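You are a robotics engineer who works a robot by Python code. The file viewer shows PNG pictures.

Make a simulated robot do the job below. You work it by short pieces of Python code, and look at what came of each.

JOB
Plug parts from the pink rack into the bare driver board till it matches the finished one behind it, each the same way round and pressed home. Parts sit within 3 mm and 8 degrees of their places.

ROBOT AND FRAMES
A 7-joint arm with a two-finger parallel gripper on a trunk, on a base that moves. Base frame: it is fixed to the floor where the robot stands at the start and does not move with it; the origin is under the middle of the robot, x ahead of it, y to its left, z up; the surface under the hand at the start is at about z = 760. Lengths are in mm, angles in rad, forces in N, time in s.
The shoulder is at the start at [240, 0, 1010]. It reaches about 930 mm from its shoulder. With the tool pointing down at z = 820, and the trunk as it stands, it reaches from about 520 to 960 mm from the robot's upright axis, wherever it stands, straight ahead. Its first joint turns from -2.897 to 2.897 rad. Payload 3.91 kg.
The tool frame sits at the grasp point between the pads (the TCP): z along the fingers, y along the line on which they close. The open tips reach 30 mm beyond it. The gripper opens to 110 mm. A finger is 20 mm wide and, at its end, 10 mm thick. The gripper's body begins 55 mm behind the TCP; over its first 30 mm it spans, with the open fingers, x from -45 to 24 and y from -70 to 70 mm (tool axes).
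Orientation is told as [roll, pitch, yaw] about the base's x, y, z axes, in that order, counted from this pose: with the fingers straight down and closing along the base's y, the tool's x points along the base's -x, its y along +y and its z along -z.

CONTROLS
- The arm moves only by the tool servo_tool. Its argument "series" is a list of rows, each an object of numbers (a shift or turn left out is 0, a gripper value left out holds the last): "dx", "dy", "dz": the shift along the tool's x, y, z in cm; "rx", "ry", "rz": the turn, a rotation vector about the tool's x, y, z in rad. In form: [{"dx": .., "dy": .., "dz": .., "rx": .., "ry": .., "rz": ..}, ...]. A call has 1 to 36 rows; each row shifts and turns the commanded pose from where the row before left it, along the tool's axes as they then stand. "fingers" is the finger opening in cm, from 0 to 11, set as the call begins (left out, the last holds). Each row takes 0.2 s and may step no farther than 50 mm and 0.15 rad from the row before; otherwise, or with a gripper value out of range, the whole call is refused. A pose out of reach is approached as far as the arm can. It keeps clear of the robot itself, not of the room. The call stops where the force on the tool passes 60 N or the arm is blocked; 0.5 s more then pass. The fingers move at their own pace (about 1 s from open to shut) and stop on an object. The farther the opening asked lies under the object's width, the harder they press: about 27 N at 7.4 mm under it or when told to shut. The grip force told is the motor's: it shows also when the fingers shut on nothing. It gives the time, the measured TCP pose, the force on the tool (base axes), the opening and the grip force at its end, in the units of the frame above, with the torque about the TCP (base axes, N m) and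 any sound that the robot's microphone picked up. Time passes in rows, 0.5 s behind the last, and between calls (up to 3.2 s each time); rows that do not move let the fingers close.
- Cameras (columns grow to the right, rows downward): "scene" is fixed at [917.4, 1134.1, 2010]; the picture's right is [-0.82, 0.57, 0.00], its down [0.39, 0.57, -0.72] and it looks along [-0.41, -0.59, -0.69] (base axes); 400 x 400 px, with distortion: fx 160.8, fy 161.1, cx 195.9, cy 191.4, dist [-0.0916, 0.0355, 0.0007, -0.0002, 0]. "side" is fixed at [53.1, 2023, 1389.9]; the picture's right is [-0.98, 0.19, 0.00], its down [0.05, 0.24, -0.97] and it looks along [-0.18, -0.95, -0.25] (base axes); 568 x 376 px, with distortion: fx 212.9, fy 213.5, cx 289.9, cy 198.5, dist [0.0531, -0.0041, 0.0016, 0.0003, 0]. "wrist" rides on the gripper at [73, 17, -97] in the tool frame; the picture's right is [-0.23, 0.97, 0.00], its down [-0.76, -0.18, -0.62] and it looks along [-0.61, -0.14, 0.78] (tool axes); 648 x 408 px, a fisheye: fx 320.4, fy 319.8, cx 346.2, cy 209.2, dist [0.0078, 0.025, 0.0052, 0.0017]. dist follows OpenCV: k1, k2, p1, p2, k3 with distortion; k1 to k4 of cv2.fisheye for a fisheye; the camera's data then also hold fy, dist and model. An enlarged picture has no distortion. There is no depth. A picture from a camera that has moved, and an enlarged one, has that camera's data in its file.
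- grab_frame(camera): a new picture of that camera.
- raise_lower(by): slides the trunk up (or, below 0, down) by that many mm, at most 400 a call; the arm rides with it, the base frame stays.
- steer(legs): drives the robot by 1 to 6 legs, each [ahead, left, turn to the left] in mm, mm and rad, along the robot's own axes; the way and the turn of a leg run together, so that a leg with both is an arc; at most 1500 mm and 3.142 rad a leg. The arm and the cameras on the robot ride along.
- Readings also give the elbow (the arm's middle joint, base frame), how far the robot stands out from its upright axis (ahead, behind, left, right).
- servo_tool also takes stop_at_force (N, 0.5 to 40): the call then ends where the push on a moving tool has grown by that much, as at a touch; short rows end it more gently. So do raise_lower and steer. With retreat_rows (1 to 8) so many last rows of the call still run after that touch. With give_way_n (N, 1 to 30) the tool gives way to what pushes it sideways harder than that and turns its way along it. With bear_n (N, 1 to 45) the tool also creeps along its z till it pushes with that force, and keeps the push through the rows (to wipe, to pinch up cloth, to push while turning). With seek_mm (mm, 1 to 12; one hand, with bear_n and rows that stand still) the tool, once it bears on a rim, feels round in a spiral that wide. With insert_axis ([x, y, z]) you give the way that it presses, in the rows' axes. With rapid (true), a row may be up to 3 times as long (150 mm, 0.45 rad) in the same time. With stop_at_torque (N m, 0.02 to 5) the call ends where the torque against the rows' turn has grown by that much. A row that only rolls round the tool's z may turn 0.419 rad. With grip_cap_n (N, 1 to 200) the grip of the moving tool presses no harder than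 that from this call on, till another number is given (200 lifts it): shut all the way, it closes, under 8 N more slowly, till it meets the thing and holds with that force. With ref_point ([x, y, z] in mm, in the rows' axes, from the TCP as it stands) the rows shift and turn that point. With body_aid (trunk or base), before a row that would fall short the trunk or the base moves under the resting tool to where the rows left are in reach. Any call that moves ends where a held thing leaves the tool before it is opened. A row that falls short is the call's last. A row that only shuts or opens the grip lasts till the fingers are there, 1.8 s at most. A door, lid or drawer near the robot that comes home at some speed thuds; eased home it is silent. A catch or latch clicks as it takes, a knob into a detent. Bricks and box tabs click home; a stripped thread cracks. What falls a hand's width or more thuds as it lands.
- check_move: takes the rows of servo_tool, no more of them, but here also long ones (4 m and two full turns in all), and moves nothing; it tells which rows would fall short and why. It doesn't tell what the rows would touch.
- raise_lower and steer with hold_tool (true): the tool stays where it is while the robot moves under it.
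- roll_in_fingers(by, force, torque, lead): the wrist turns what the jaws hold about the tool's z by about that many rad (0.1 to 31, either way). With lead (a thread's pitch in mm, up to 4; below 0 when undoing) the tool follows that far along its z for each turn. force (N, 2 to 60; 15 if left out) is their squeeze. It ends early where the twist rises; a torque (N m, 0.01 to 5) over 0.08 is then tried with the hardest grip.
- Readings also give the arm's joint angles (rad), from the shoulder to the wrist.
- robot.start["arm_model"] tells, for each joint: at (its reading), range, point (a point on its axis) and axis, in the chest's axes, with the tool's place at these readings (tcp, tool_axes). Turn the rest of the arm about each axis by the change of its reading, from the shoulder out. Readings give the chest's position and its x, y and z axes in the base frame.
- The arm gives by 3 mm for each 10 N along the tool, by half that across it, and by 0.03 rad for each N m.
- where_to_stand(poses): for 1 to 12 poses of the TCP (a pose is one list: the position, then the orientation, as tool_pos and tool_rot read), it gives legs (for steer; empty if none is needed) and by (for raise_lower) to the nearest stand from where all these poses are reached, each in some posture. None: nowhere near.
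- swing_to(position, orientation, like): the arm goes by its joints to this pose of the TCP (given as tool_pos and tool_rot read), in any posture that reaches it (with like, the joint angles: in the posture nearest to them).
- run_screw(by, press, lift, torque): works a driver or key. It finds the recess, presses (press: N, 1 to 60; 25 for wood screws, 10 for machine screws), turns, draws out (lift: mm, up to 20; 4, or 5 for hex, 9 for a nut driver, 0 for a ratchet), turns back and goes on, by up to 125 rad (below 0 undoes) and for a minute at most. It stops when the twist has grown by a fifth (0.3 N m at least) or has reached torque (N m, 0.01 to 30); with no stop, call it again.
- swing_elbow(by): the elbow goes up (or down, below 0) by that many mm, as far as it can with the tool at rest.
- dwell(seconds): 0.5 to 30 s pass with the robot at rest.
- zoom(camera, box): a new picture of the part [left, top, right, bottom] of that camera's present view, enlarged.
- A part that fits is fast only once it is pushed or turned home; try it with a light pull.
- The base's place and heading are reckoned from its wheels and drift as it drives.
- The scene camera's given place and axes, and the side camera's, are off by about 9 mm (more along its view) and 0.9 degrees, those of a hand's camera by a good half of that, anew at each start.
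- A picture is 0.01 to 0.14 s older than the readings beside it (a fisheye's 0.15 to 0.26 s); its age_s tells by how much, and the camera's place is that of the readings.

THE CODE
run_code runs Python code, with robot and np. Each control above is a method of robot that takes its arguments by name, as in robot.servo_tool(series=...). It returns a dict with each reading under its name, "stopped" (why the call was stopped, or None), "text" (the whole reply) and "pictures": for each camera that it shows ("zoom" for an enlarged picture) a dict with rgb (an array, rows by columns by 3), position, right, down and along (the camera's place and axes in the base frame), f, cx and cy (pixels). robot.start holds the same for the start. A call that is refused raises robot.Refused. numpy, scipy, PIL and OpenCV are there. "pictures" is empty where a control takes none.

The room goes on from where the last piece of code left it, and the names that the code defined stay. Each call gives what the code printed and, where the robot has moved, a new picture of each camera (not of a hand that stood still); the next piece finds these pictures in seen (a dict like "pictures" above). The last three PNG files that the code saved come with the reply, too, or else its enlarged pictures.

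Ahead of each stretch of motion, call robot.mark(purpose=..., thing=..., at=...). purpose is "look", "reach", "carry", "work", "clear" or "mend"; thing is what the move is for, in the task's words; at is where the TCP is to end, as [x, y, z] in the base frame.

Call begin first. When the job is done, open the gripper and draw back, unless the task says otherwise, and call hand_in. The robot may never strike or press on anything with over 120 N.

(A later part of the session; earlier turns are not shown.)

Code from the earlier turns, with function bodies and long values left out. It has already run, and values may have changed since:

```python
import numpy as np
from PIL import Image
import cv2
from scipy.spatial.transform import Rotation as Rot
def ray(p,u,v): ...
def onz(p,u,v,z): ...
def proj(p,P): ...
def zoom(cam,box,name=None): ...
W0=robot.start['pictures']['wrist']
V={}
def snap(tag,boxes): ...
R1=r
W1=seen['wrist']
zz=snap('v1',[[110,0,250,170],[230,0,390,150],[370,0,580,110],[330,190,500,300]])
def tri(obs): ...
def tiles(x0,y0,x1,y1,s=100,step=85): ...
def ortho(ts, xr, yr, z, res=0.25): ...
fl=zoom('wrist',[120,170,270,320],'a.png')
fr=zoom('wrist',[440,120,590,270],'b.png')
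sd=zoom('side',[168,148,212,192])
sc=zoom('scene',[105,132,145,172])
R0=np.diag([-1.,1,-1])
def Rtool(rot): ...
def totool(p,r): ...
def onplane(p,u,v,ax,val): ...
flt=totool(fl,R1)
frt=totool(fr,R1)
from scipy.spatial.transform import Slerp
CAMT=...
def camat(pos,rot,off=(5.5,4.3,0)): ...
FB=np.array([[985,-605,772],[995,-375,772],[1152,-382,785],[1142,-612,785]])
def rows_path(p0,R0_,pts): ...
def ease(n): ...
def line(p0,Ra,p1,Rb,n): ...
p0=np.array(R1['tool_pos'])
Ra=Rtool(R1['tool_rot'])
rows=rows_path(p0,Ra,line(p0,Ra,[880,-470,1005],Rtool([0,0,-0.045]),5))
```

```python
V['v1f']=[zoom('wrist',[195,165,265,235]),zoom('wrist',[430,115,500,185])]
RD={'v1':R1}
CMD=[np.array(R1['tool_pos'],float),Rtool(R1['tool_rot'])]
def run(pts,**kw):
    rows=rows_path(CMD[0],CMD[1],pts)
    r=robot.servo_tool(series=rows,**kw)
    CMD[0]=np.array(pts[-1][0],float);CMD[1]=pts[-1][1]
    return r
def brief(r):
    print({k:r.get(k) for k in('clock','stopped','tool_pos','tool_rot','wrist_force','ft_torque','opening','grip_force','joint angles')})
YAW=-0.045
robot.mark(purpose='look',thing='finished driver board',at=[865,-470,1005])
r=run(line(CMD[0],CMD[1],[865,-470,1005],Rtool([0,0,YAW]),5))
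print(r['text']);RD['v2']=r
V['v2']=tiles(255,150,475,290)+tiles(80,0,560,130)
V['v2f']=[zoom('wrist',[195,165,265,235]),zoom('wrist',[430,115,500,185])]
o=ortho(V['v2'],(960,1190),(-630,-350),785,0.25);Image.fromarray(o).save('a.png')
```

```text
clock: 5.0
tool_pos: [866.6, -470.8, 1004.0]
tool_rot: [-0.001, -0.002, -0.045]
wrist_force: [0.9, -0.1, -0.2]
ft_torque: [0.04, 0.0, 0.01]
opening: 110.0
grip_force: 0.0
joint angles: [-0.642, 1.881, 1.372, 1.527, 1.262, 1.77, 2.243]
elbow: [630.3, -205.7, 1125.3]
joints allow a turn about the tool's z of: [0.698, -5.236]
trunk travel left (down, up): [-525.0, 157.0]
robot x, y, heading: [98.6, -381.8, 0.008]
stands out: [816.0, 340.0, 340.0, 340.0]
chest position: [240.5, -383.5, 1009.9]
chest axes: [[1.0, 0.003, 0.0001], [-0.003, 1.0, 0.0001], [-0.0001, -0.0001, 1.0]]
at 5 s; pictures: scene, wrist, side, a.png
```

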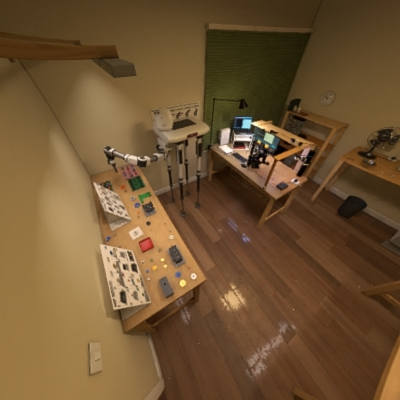

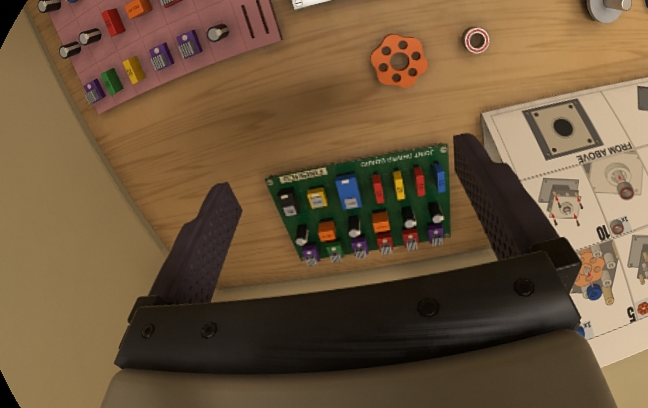

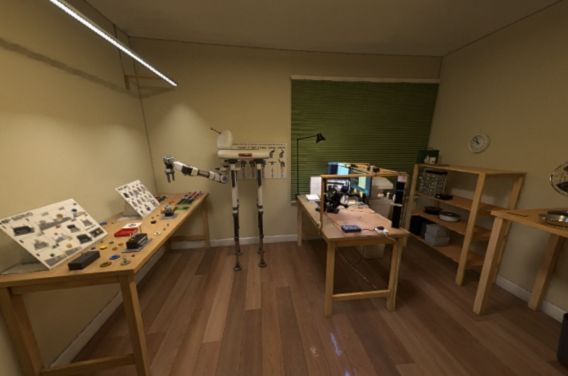

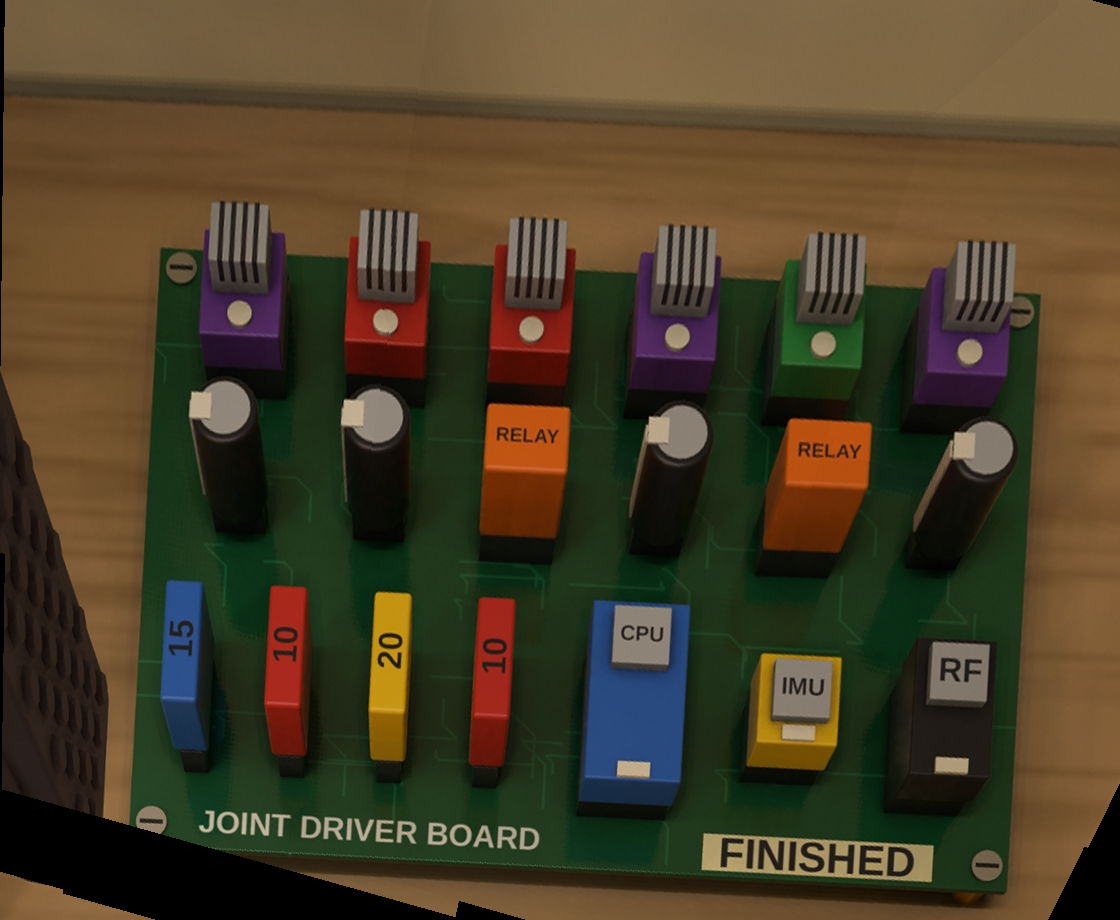

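```python
def Rcam(p): 
    M=np.stack([p['right'],p['down'],p['along']],1);U,_,Vt=np.linalg.svd(M);return U@Vt
for tag,r_,p in [('s',robot.start,W0),('v1',RD['v1'],V['v1'][0]),('v1b',RD['v1'],RD['v1']['pictures']['wrist']),('v2',RD['v2'],V['v2'][0]),('v2b',RD['v2'],RD['v2']['pictures']['wrist']),('v2c',RD['v2'],seen['wrist'])]:
    q=totool(p,r_);print(tag,q['position'].round(2),q['right'].round(4),q['down'].round(4),q['along'].round(4),p['position'])
AM=robot.start['arm_model']
def fk(q,r_):
    T=np.eye(4)
    for i in range(7):
        a=np.array(AM['axis'][i]);a=a/np.linalg.norm(a);c=np.array(AM['point'][i])
        Ri=Rot.from_rotvec(a*(q[i]-AM['at'][i])).as_matrix();Ti=np.eye(4);Ti[:3,:3]=Ri;Ti[:3,3]=c-Ri@c;T=T@Ti
    p=T[:3,:3]@np.array(AM['tcp'])+T[:3,3];C=np.array(r_['chest axes']).T
    return C@p+np.array(r_['chest position']),C@T[:3,:3]@np.array(AM['tool_axes']).T
for r_ in(robot.start,RD['v1'],RD['v2']): print(fk(r_['joint angles'],r_)[0].round(1),r_['tool_pos'])
Image.fromarray(np.hstack([V['v2f'][0]['rgb'],V['v2f'][1]['rgb']])).save('a.png')
o=ortho(V['v2'],(700,960),(-860,-300),772,0.4);Image.fromarray(o).save('b.png')
```

```text
Traceback (most recent call last):
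  File "code15", line 4, in <module>
    for tag,r_,p in [('s',robot.start,W0),('v1',RD['v1'],V['v1'][0]),('v1b',RD['v1'],RD['v1']['pictures']['wrist']),('v2',RD['v2'],V['v2'][0]),('v2b',RD['v2'],RD['v2']['pictures']['wrist']),('v2c',RD['v2'],seen['wrist'])]:
                                                                                     ~~~~~~~~~~~~~~~~~~~~^^^^^^^^^
KeyError: 'wrist'
at 5 s; pictures: none, as the robot has not moved
```

```python
for tag,r_,p in [('s',robot.start,W0),('v1',RD['v1'],V['v1'][0]),('v2',RD['v2'],V['v2'][0]),('v2c',RD['v2'],seen['wrist'])]:
    q=totool(p,r_);print(tag,q['position'].round(2),q['right'].round(4),q['down'].round(4),q['along'].round(4),p['position'])
AM=robot.start['arm_model']
def fk(q,r_):
    T=np.eye(4)
    for i in range(7):
        a=np.array(AM['axis'][i]);a=a/np.linalg.norm(a);c=np.array(AM['point'][i])
        Ri=Rot.from_rotvec(a*(q[i]-AM['at'][i])).as_matrix();Ti=np.eye(4);Ti[:3,:3]=Ri;Ti[:3,3]=c-Ri@c;T=T@Ti
    p=T[:3,:3]@np.array(AM['tcp'])+T[:3,3];C=np.array(r_['chest axes']).T
    return C@p+np.array(r_['chest position']),C@T[:3,:3]@np.array(AM['tool_axes']).T
for r_ in(robot.start,RD['v1'],RD['v2']): print(fk(r_['joint angles'],r_)[0].round(1),r_['tool_pos'])
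Image.fromarray(np.hstack([V['v2f'][0]['rgb'],V['v2f'][1]['rgb']])).save('a.png')
o=ortho(V['v2'],(700,960),(-860,-300),772,0.4);Image.fromarray(o).save('b.png')
```

```text
s [ 73.   17.8 -98.2] [-2.263e-01  9.741e-01  1.000e-04] [-0.7621 -0.1769 -0.6228] [-0.6067 -0.141   0.7823] [ 574.8 -143.4 1116.3]
v1 [ 72.15  16.62 -98.54] [-0.2265  0.974  -0.0011] [-0.7613 -0.1778 -0.6235] [-0.6075 -0.1404  0.7818] [ 674.7 -525.6 1116. ]
v2 [ 73.4   18.21 -98.67] [-0.2285  0.9736  0.0014] [-0.7615 -0.1778 -0.6234] [-0.6066 -0.1435  0.782 ] [ 793.9 -449.2 1102.5]
v2c [ 73.4   18.21 -98.67] [-0.2285  0.9736  0.0014] [-0.7615 -0.1778 -0.6234] [-0.6066 -0.1435  0.782 ] [ 793.9 -449.2 1102.5]
[ 647.6 -162.4 1016.8] [647.8, -161.2, 1018.1]
[ 748.3 -543.4 1016.9] [746.8, -542.1, 1017.4]
[ 866.4 -471.  1004.3] [866.6, -470.8, 1004.0]
at 5 s; pictures: a.png, b.png
```

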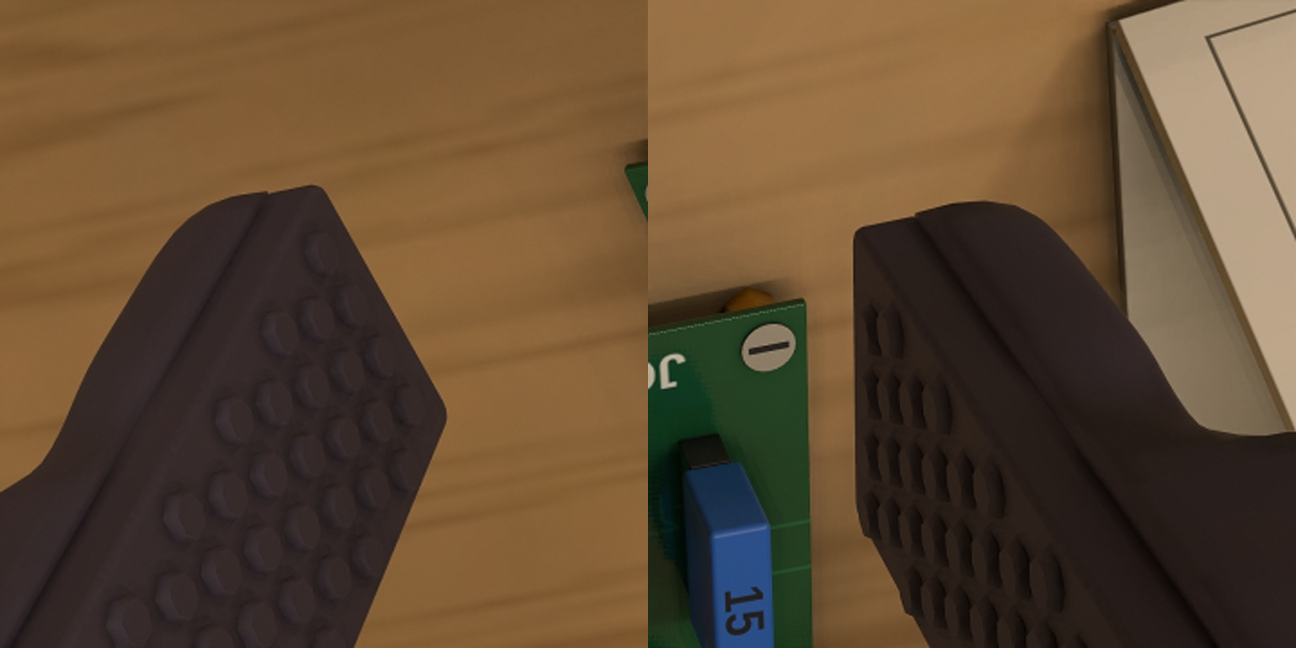

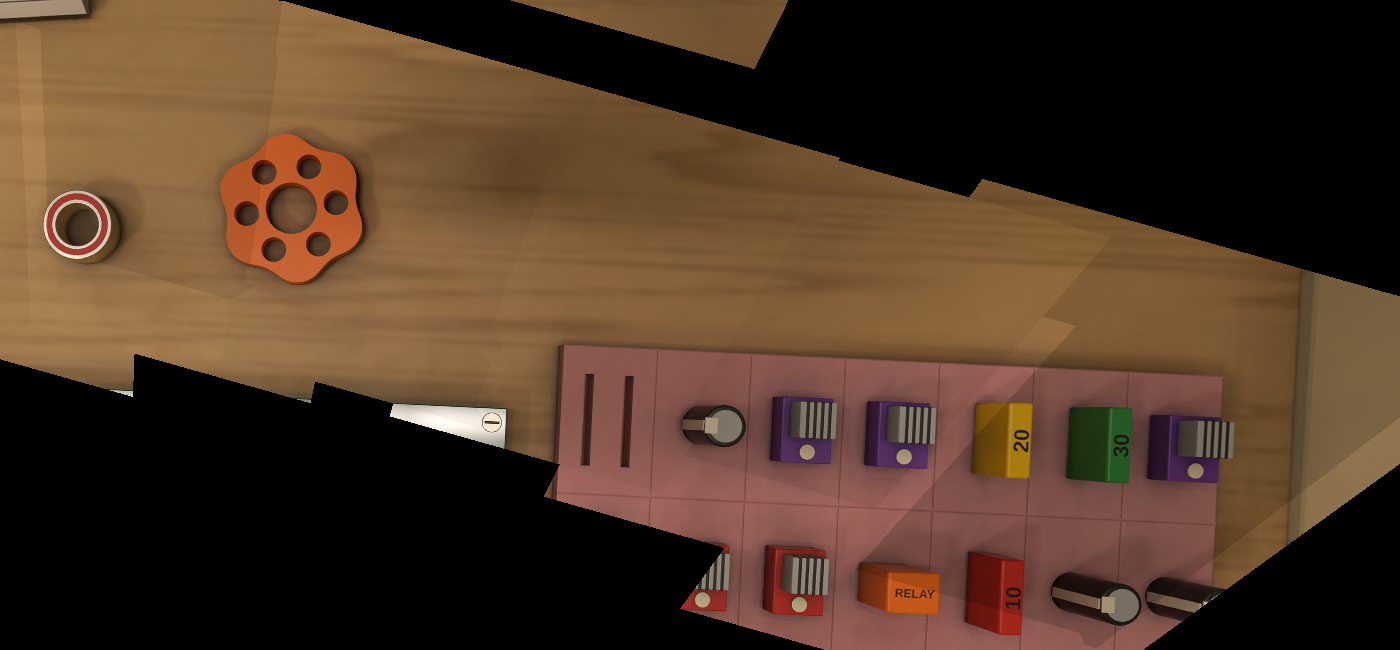

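```python
from scipy.optimize import least_squares
RCN=Rcam(totool(W0,robot.start)); PCN=np.array([73.,17.,-97.])
def toolpose(p):
    R=Rcam(p)@RCN.T; return np.array(p['position'])-R@PCN,R
for k in('v1','v2'):
    t,R=toolpose(V[k][0]);print(k,t.round(2),Rot.from_matrix(R@R0).as_euler('xyz').round(4))
def match(ta,tb,xr,yr,z,res=0.25,n=400):
    A=ortho(ta,xr,yr,z,res);B=ortho(tb,xr,yr,z,res)
    ga=cv2.cvtColor(A,cv2.COLOR_RGB2GRAY);gb=cv2.cvtColor(B,cv2.COLOR_RGB2GRAY)
    ma=cv2.erode((ga>0).astype(np.uint8),np.ones((15,15)));mb=cv2.erode((gb>0).astype(np.uint8),np.ones((15,15)))
    cl=cv2.createCLAHE(3,(6,6));ga=cl.apply(ga);gb=cl.apply(gb)
    s=cv2.SIFT_create(contrastThreshold=0.02);ka,da=s.detectAndCompute(ga,ma);kb,db=s.detectAndCompute(gb,mb)
    out=[]
    pa=np.array([k.pt for k in ka]);pb=np.array([k.pt for k in kb])
    for i in range(len(ka)):
        near=np.where(np.linalg.norm(pb-pa[i],axis=1)<14/res)[0]
        if len(near)<2: continue
        d=np.linalg.norm(db[near]-da[i],axis=1);o=np.argsort(d)
        if d[o[0]]<0.6*d[o[1]] and d[o[0]]<200 and ka[i].size<30:
            f=lambda q:np.array([xr[1]-q[1]*res,yr[1]-q[0]*res,z])
            out.append((f(pa[i]),f(pb[near[o[0]]])))
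    return out
M12=match(V['v1'],V['v2'],(700,900),(-830,-300),775)+match(V['v1'],V['v2'],(960,1100),(-630,-380),785)
print(len(M12))
def camdir(p,P):
    d=Rcam(p).T@(np.array(P)-np.array(p['position']));return d/np.linalg.norm(d)
TR=[[('v1',camdir(V['v1'][0],a)),('v2',camdir(V['v2'][0],b))] for a,b in M12]
def pixdir(p,u,v): return Rcam(p).T@ray(p,u,v)
FO=[(pixdir(V['v2f'][0],322,184),(10,-55,30)),(pixdir(V['v2f'][0],448,413),(-10,-55,30)),(pixdir(V['v2f'][1],853-648,229),(10,55,30)),(pixdir(V['v2f'][1],857-648,526),(-10,55,30))]
def resid(x,full=False):
    Rm=RCN@Rot.from_rotvec(x[:3]).as_matrix();pm=PCN+x[3:6]
    C={}
    for k in('v1','v2'):
        t,R=toolpose(V[k][0]);C[k]=(t+R@pm,R@Rm)
    out=[];Xs=[]
    for tr in TR:
        (a,da),(b,db)=tr;oa,Ra=C[a];ob,Rb=C[b];da=Ra@da;db=Rb@db;n=np.cross(da,db);n/=np.linalg.norm(n)
        out.append((ob-oa)@n/0.15)
    for d,P in FO:
        P=np.array(P,float);P[0]*=x[6];d=Rm@d;out+=list(np.cross(d,P-pm)/0.15)
    out+=list(x[:3]/0.012)+list(x[3:6]/6)+[(x[6]-1)/0.1]
    return np.array(out)
s=least_squares(resid,[0,0,0,0,0,0,1.],loss='soft_l1');print(s.x.round(4));rr=resid(s.x);print(np.percentile(abs(rr[:len(TR)]),[50,80,95]),rr[len(TR):].round(1))
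print(np.sqrt(np.diag(np.linalg.inv(s.jac.T@s.jac))).round(4))
HE=s.x[:6].copy()
```

```text
v1 [ 747.75 -542.4  1019.01] [-0.     -0.0001  0.0027]
v2 [ 866.23 -469.88 1005.71] [-0.0024 -0.0024 -0.0473]
550
[-0.0623 -0.0362 -0.0598 13.5251 13.207   7.4848  0.983 ]
[ 0.56788147  6.74129384 43.46471196] [ -0.    2.7   1.9  -1.6   3.6   1.3  -5.1 -40.3   5.1  -1.3 -37.6   6.8
  -5.2  -3.   -5.    2.3   2.2   1.2  -0.2]
[0.0017 0.0013 0.0014 0.5937 0.405  0.5239 0.0413]
at 5 s; pictures: none, as the robot has not moved
```

```python
DA=np.array([t[0][1] for t in TR]);DB=np.array([t[1][1] for t in TR])
def cams(x,keys):
    Rm=RCN@Rot.from_rotvec(x[:3]).as_matrix();pm=PCN+x[3:6];C={}
    for i,k in enumerate(keys):
        t,R=toolpose(V[k][0]);e=x[7+6*i:13+6*i];R=Rot.from_rotvec(e[:3]).as_matrix()@R;t=t+e[3:]
        C[k]=(t+R@pm,R@Rm)
    return C,Rm,pm
def resid(x,mask=None):
    C,Rm,pm=cams(x,['v1','v2'])
    oa,Ra=C['v1'];ob,Rb=C['v2'];da=DA@Ra.T;db=DB@Rb.T;n=np.cross(da,db);n/=np.linalg.norm(n,axis=1)[:,None]
    e=n@(ob-oa)/0.3
    out=list(e if mask is None else e[mask])
    for d,P in FO:
        P=np.array(P,float);P[0]*=x[6];d=Rm@d;out+=list(np.cross(d,P-pm)/0.3)
    out+=list(x[:3]/0.012)+list(x[3:6]/6)+[(x[6]-1)/0.1]
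    for i in range(2): out+=list(x[7+6*i:10+6*i]/0.001)+list(x[10+6*i:13+6*i]/0.4)
    return np.array(out)
x0=np.zeros(19);x0[6]=1
s=least_squares(resid,x0,loss='cauchy',x_scale='jac');rr=resid(s.x);mask=abs(rr[:len(TR)])<1.0
s=least_squares(resid,s.x,args=(mask,),x_scale='jac');print(mask.sum(),s.x.round(4));rr=resid(s.x,mask);print(np.percentile(abs(rr[:mask.sum()]),[50,80,95]),rr[mask.sum():].round(1))
print(np.sqrt(np.diag(np.linalg.inv(s.jac.T@s.jac))).round(4))
C,Rm,pm=cams(s.x,['v1','v2'])
oa,Ra=C['v1'];ob,Rb=C['v2']
Xs=[]
for da,db in zip(DA[mask]@Ra.T,DB[mask]@Rb.T):
    t=np.linalg.lstsq(np.stack([da,-db],1),ob-oa,rcond=None)[0];Xs.append(oa+t[0]*da)
Xs=np.array(Xs)
import matplotlib;matplotlib.use('Agg');import matplotlib.pyplot as plt
fig,ax=plt.subplots(1,2,figsize=(14,6));ax[0].scatter(Xs[:,0],Xs[:,2],c=Xs[:,1],s=6);ax[0].set_ylim(740,820);ax[1].scatter(Xs[:,1],Xs[:,2],c=Xs[:,0],s=6);ax[1].set_ylim(740,820);ax[0].grid();ax[1].grid();plt.savefig('a.png');plt.close()
```

```text
414 [ 6.5000e-03  1.1800e-02 -4.8000e-03  5.1653e+00  2.4773e+00 -1.3687e+00
  9.7590e-01  5.0000e-04 -1.1000e-03 -6.0000e-04 -1.5400e-01  3.0330e-01
 -2.9500e-02 -4.0000e-04  1.1000e-03  9.0000e-04  1.5400e-01 -3.0330e-01
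  2.9500e-02]
[0.12873815 0.30489214 0.59780893] [-0.1  1.1  0.6  0.  -0.5 -0.3 -0.3 -1.2  0.2  0.2  0.6 -0.   0.5  1.
 -0.4  0.9  0.4 -0.2 -0.2  0.5 -1.1 -0.6 -0.4  0.8 -0.1 -0.4  1.1  0.9
  0.4 -0.8  0.1]
[6.100e-03 5.400e-03 2.600e-03 7.148e-01 1.021e+00 6.818e-01 1.730e-02
 8.000e-04 8.000e-04 7.000e-04 3.904e-01 3.776e-01 3.848e-01 8.000e-04
 8.000e-04 7.000e-04 3.904e-01 3.776e-01 3.848e-01]
Traceback (most recent call last):
  File "code18", line 29, in <module>
    import matplotlib;matplotlib.use('Agg');import matplotlib.pyplot as plt
    ^^^^^^^^^^^^^^^^^
ModuleNotFoundError: No module named 'matplotlib'
at 5 s; pictures: none, as the robot has not moved
```

```python
def plot(xy,xr,yr,w=700,h=500,step=(50,10)):
    im=np.full((h,w,3),255,np.uint8)
    f=lambda x,y:(int((x-xr[0])/(xr[1]-xr[0])*w),int(h-(y-yr[0])/(yr[1]-yr[0])*h))
    for x in np.arange(xr[0],xr[1],step[0]): cv2.line(im,f(x,yr[0]),f(x,yr[1]),(220,220,220));cv2.putText(im,str(int(x)),(f(x,0)[0],h-5),0,0.4,(0,0,0))
    for y in np.arange(yr[0],yr[1],step[1]): cv2.line(im,f(xr[0],y),f(xr[1],y),(220,220,220));cv2.putText(im,str(int(y)),(2,f(0,y)[1]),0,0.4,(0,0,0))
    for x,y in xy: cv2.circle(im,f(x,y),2,(200,0,0),-1)
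    return im
Image.fromarray(np.hstack([plot(Xs[:,[0,2]],(700,1100),(740,820)),plot(Xs[:,[1,2]],(-850,-300),(740,820))])).save('a.png')
def withpose(ts,o,R):
    return [dict(p,position=o,right=R[:,0],down=R[:,1],along=R[:,2]) for p in ts]
T1=withpose(V['v1'],*C['v1'])
o=ortho(T1,(610,830),(-800,-500),770,0.25);Image.fromarray(o).save('b.png')
```

```text
at 5 s; pictures: a.png, b.png
```

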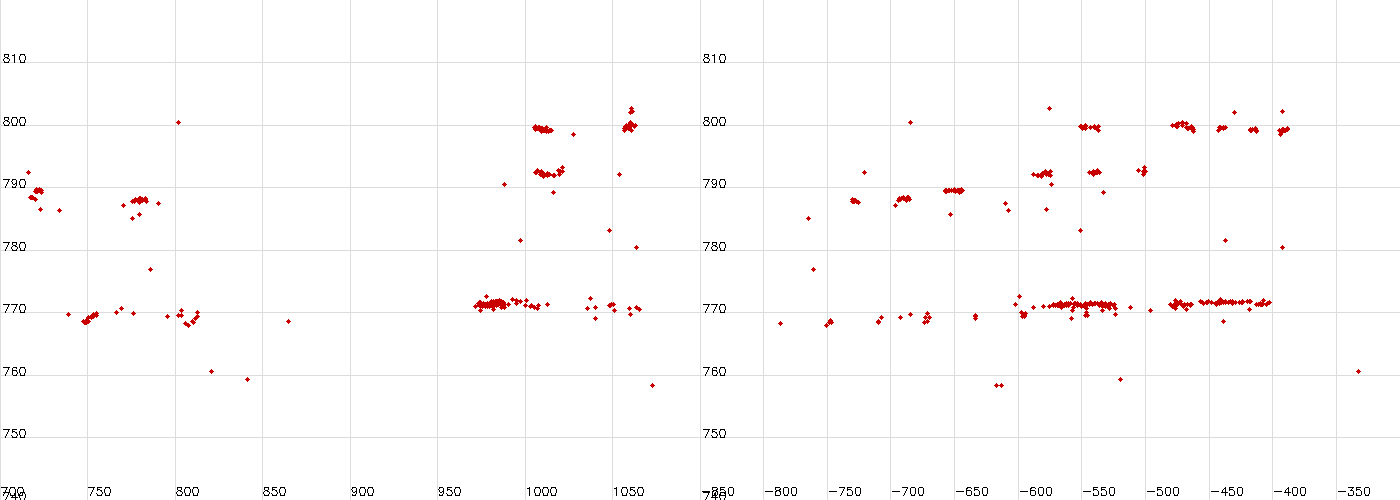

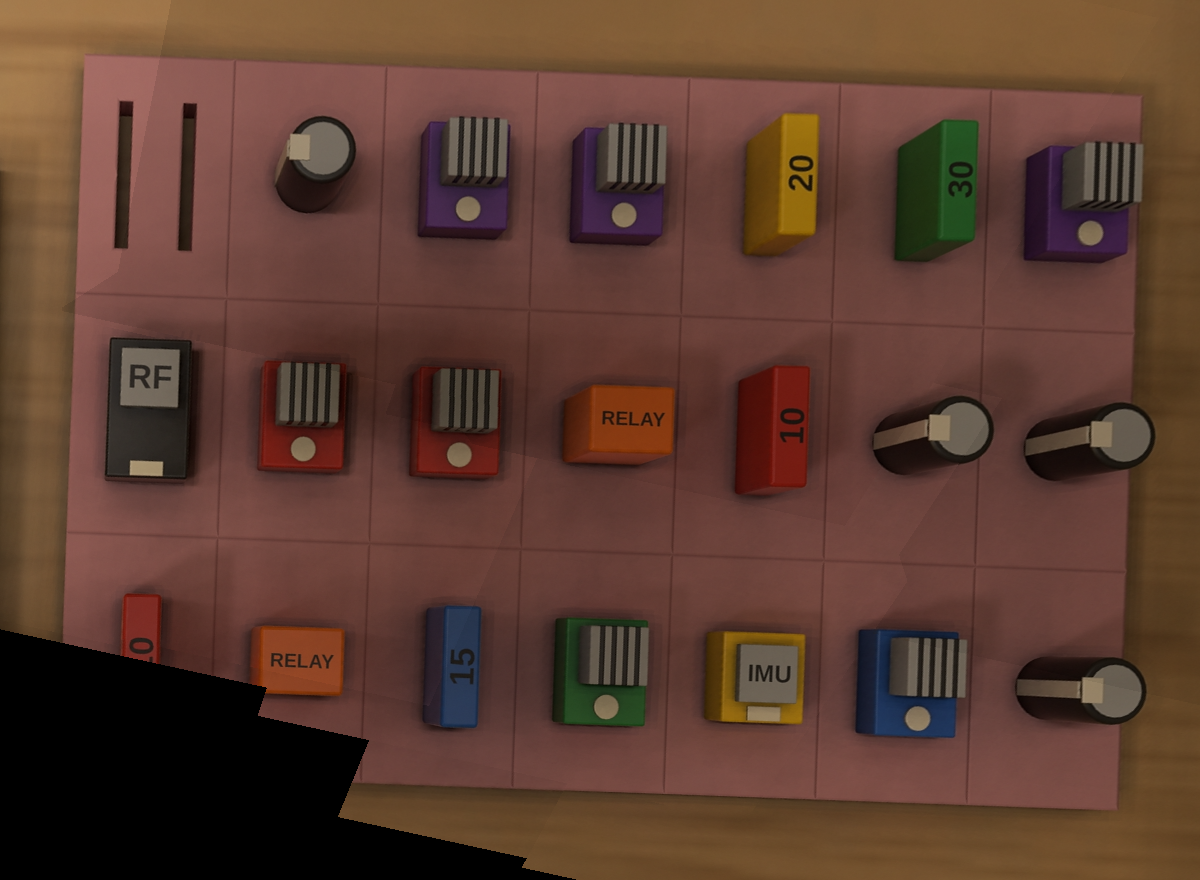

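```python
RY=Rtool([0,0,-0.04])
robot.mark(purpose='reach',thing='green driver in the pink rack',at=[662,-650,855])
r=run(line(CMD[0],CMD[1],[662,-650,855],RY,9),fingers=2.7)
brief(r);RD['v3']=r
w=robot.grab_frame(camera='wrist')['pictures']['wrist']
t,R=toolpose(w);print(t.round(2),Rot.from_matrix(R@R0).as_euler('xyz').round(4),fk(r['joint angles'],r)[0].round(1))
```

```text
{'clock': 7.3, 'stopped': None, 'tool_pos': [664.5, -651.3, 854.4], 'tool_rot': [0.004, -0.001, -0.042], 'wrist_force': [0.0, -0.3, 0.0], 'ft_torque': [0.02, 0.0, 0.0], 'opening': 26.5, 'grip_force': 0.1, 'joint angles': [-0.356, 1.784, 1.559, 2.084, 1.379, 1.48, 1.468]}
[ 664.12 -650.56  856.13] [ 0.0024 -0.0023 -0.0438] [ 664.8 -651.   853.5]
at 7 s; pictures: scene, wrist, side
```

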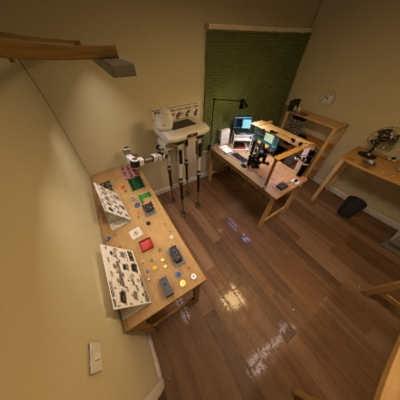

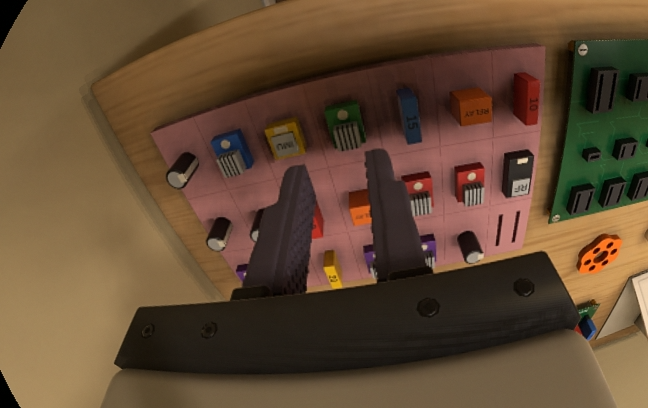

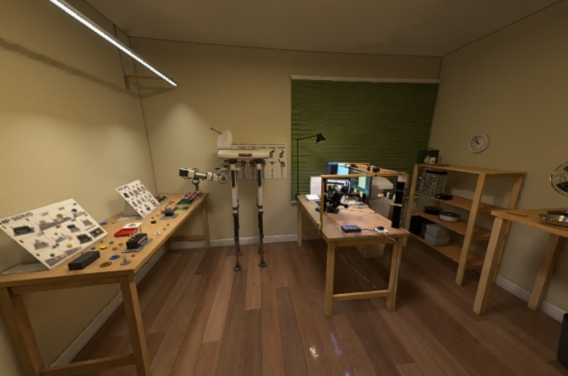

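```python
V['v3']=tiles(140,30,648,290,s=105,step=90)
V['v3f']=[zoom('wrist',[270,145,340,215]),zoom('wrist',[345,135,415,205])]
V['v3w']=[zoom('wrist',[200,0,340,30]),zoom('wrist',[60,0,400,20])]
Image.fromarray(np.hstack([V['v3f'][0]['rgb'],V['v3f'][1]['rgb']])).save('a.png')
Image.fromarray(np.hstack([V['v3w'][0]['rgb'],V['v3w'][1]['rgb']])).save('b.png')
HE=s.x[:6].copy()
def corr(ts,he=None):
    he=HE if he is None else he
    t,R=toolpose(ts[0]);return withpose(ts,t+R@(PCN+he[3:6]),R@RCN@Rot.from_rotvec(he[:3]).as_matrix())
o=ortho(corr(V['v3']),(610,830),(-800,-400),770,0.3);Image.fromarray(o).save('c.png')
```

```text
at 7 s; pictures: a.png, b.png, c.png
```

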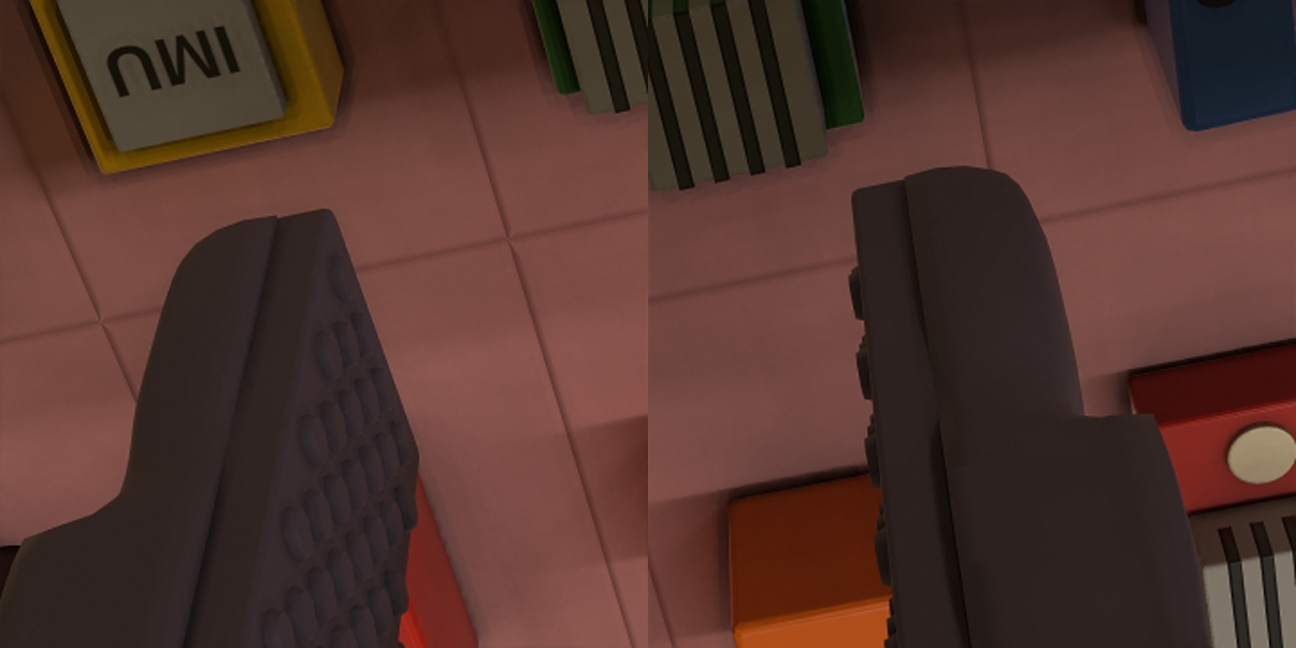

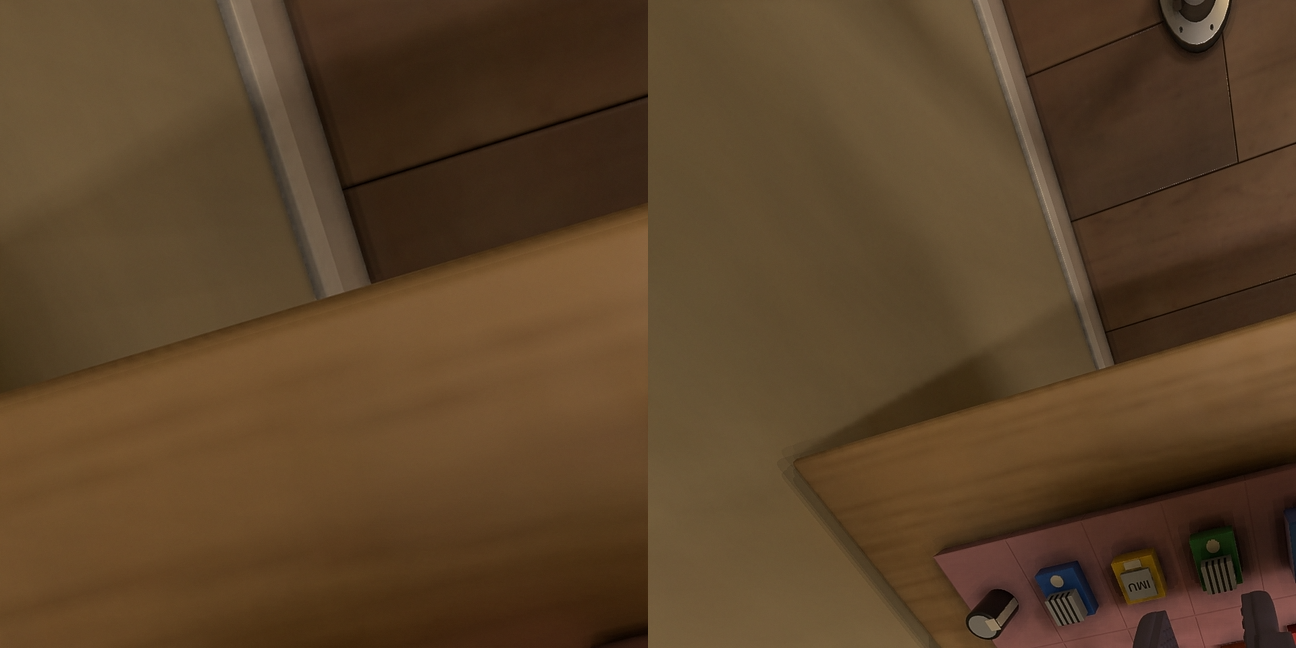

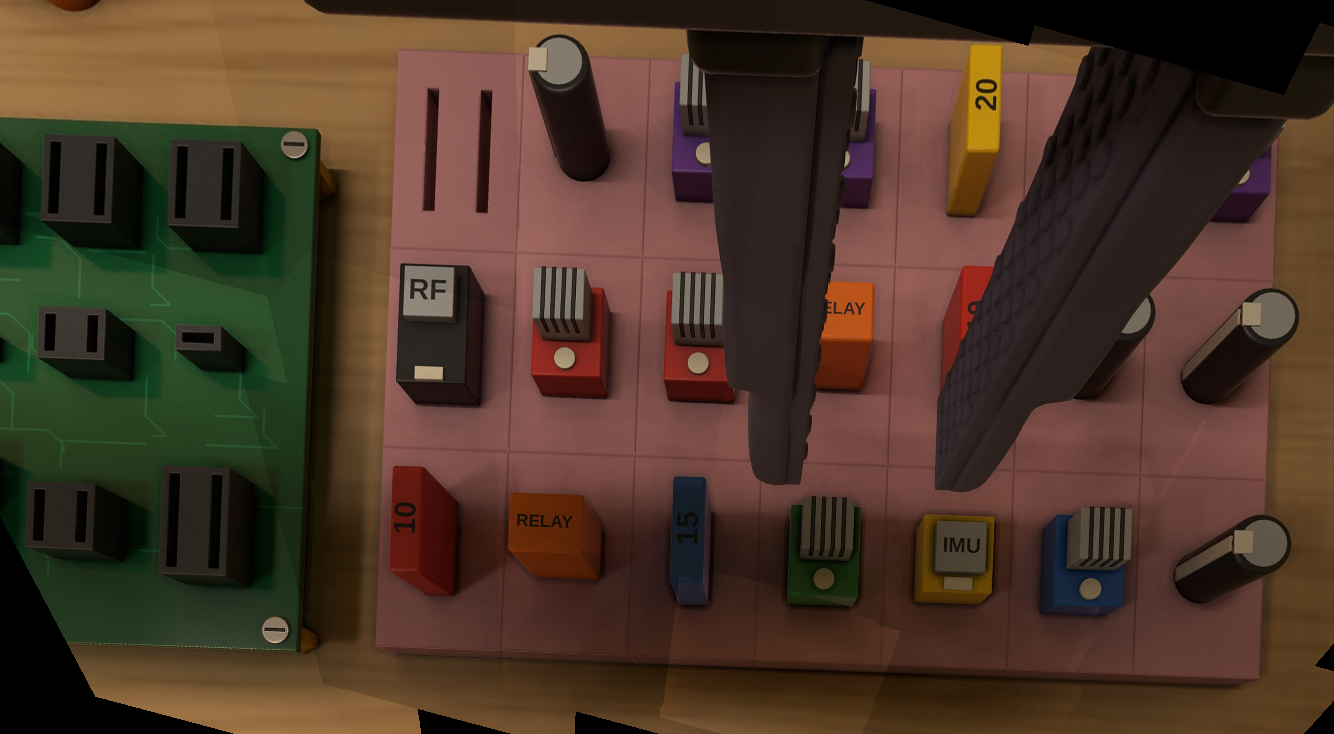

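```python
def patch(ts,P,hx,hy,res=0.1,ang=0.0):
    # rows go toward -x, columns toward -y (in a frame turned by ang)
    nx=int(round(hx/res));ny=int(round(hy/res))
    a=np.arange(nx,-nx-1,-1)*res;b=np.arange(ny,-ny-1,-1)*res
    A,B=np.meshgrid(a,b,indexing='ij');c,s_=np.cos(ang),np.sin(ang)
    Q=np.stack([P[0]+c*A.ravel()-s_*B.ravel(),P[1]+s_*A.ravel()+c*B.ravel(),np.full(A.size,P[2])],1)
    cor=Q[[0,2*ny,-1,-1-2*ny]];best=None;bs=-1e9
    for p in ts:
        if ((cor-np.array(p['position']))@np.array(p['along'])).min()<=0: continue
        uv=proj(p,cor);h,w=p['rgb'].shape[:2]
        m=min(uv[:,0].min(),uv[:,1].min(),w-1-uv[:,0].max(),h-1-uv[:,1].max())
        sc=p['f'] if m>1 else m-1
        if sc>bs: bs=sc;best=p
    if bs>0:
        uv=proj(best,Q).reshape(A.shape+(2,)).astype(np.float32)
        return cv2.remap(best['rgb'],uv[...,0],uv[...,1],cv2.INTER_CUBIC)
    img=np.zeros(A.shape+(3,),np.uint8);bm=np.zeros(A.shape)
    for p in ts:
        uv=proj(p,Q).reshape(A.shape+(2,)).astype(np.float32);h,w=p['rgb'].shape[:2]
        m=np.minimum(np.minimum(uv[...,0],w-1-uv[...,0]),np.minimum(uv[...,1],h-1-uv[...,1]))
        sc=np.where(m>2,p['f'],0)
        if sc.max()==0: continue
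        im=cv2.remap(p['rgb'],uv[...,0],uv[...,1],cv2.INTER_CUBIC);k=sc>bm;img[k]=im[k];bm[k]=sc[k]
    return img
def gray(im,sg=1.2): return cv2.GaussianBlur(im.astype(np.float32).mean(2),(0,0),sg)
def ncc(T,I,res):
    m=cv2.matchTemplate(I,T,cv2.TM_CCOEFF_NORMED);_,sc,_,(j,i)=cv2.minMaxLoc(m)
    if i in(0,m.shape[0]-1) or j in(0,m.shape[1]-1): return None,0
    di=0.5*(m[i-1,j]-m[i+1,j])/(m[i-1,j]-2*m[i,j]+m[i+1,j]-1e-12);dj=0.5*(m[i,j-1]-m[i,j+1])/(m[i,j-1]-2*m[i,j]+m[i,j+1]-1e-12)
    return np.array([-(i+di-(m.shape[0]-1)/2)*res,-(j+dj-(m.shape[1]-1)/2)*res,0]),sc
LM={}
def addlm(name,Pp,z,hx,hy,ts,ref):
    o=np.array(ts[0]['position']);P=o+(Pp-o)*(z-o[2])/(Pp[2]-o[2]);LM[name]=dict(P=P,h=(hx,hy),ref=ref,d=camdir(ts[0],P))
fR=lambda u,v:np.array([830-v*.25,-500-u*.25,770.])
for i,uv in enumerate([(227,298),(379,304),(530,310),(682,316),(833,321),(984,327),(218,538),(370,543),(521,549),(673,555),(824,561),(975,567)]): addlm('g%d'%i,fR(*uv),769.5,5,5,T1,'v1')
for i,uv in enumerate([(468,209),(624,215),(1090,232),(303,449),(459,455),(606,707),(917,718)]): addlm('dot%d'%i,fR(*uv),779.5,3.6,3.6,T1,'v1')
for n,uv,z,h in [('RF',(150,377),781,(4,5.5)),('rl0',(633,419),789,(3,8)),('rl1',(301,661),789,(3,8)),('t10',(792,425),788,(5,3.3)),('t15',(461,667),788,(5,3.3)),('t20',(801,173),788,(5,3.3)),('t30',(960,180),788,(5,3.3)),('IMU',(768,673),781,(4,6)),
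   ('ct0',(320,149),794,(6,6)),('ct1',(959,429),794,(6,6)),('ct2',(1122,435),794,(6,6)),('ct3',(1112,691),794,(6,6)),('sl0',(121,243),769.5,(4,4)),('sl1',(185,246),769.5,(4,4))]: addlm(n,fR(*uv),z,*h,T1,'v1')
ob=ortho(T1,(620,840),(-530,-240),780.5,0.25);Image.fromarray(ob).save('a.png')
```

```text
at 7 s; pictures: a.png
```

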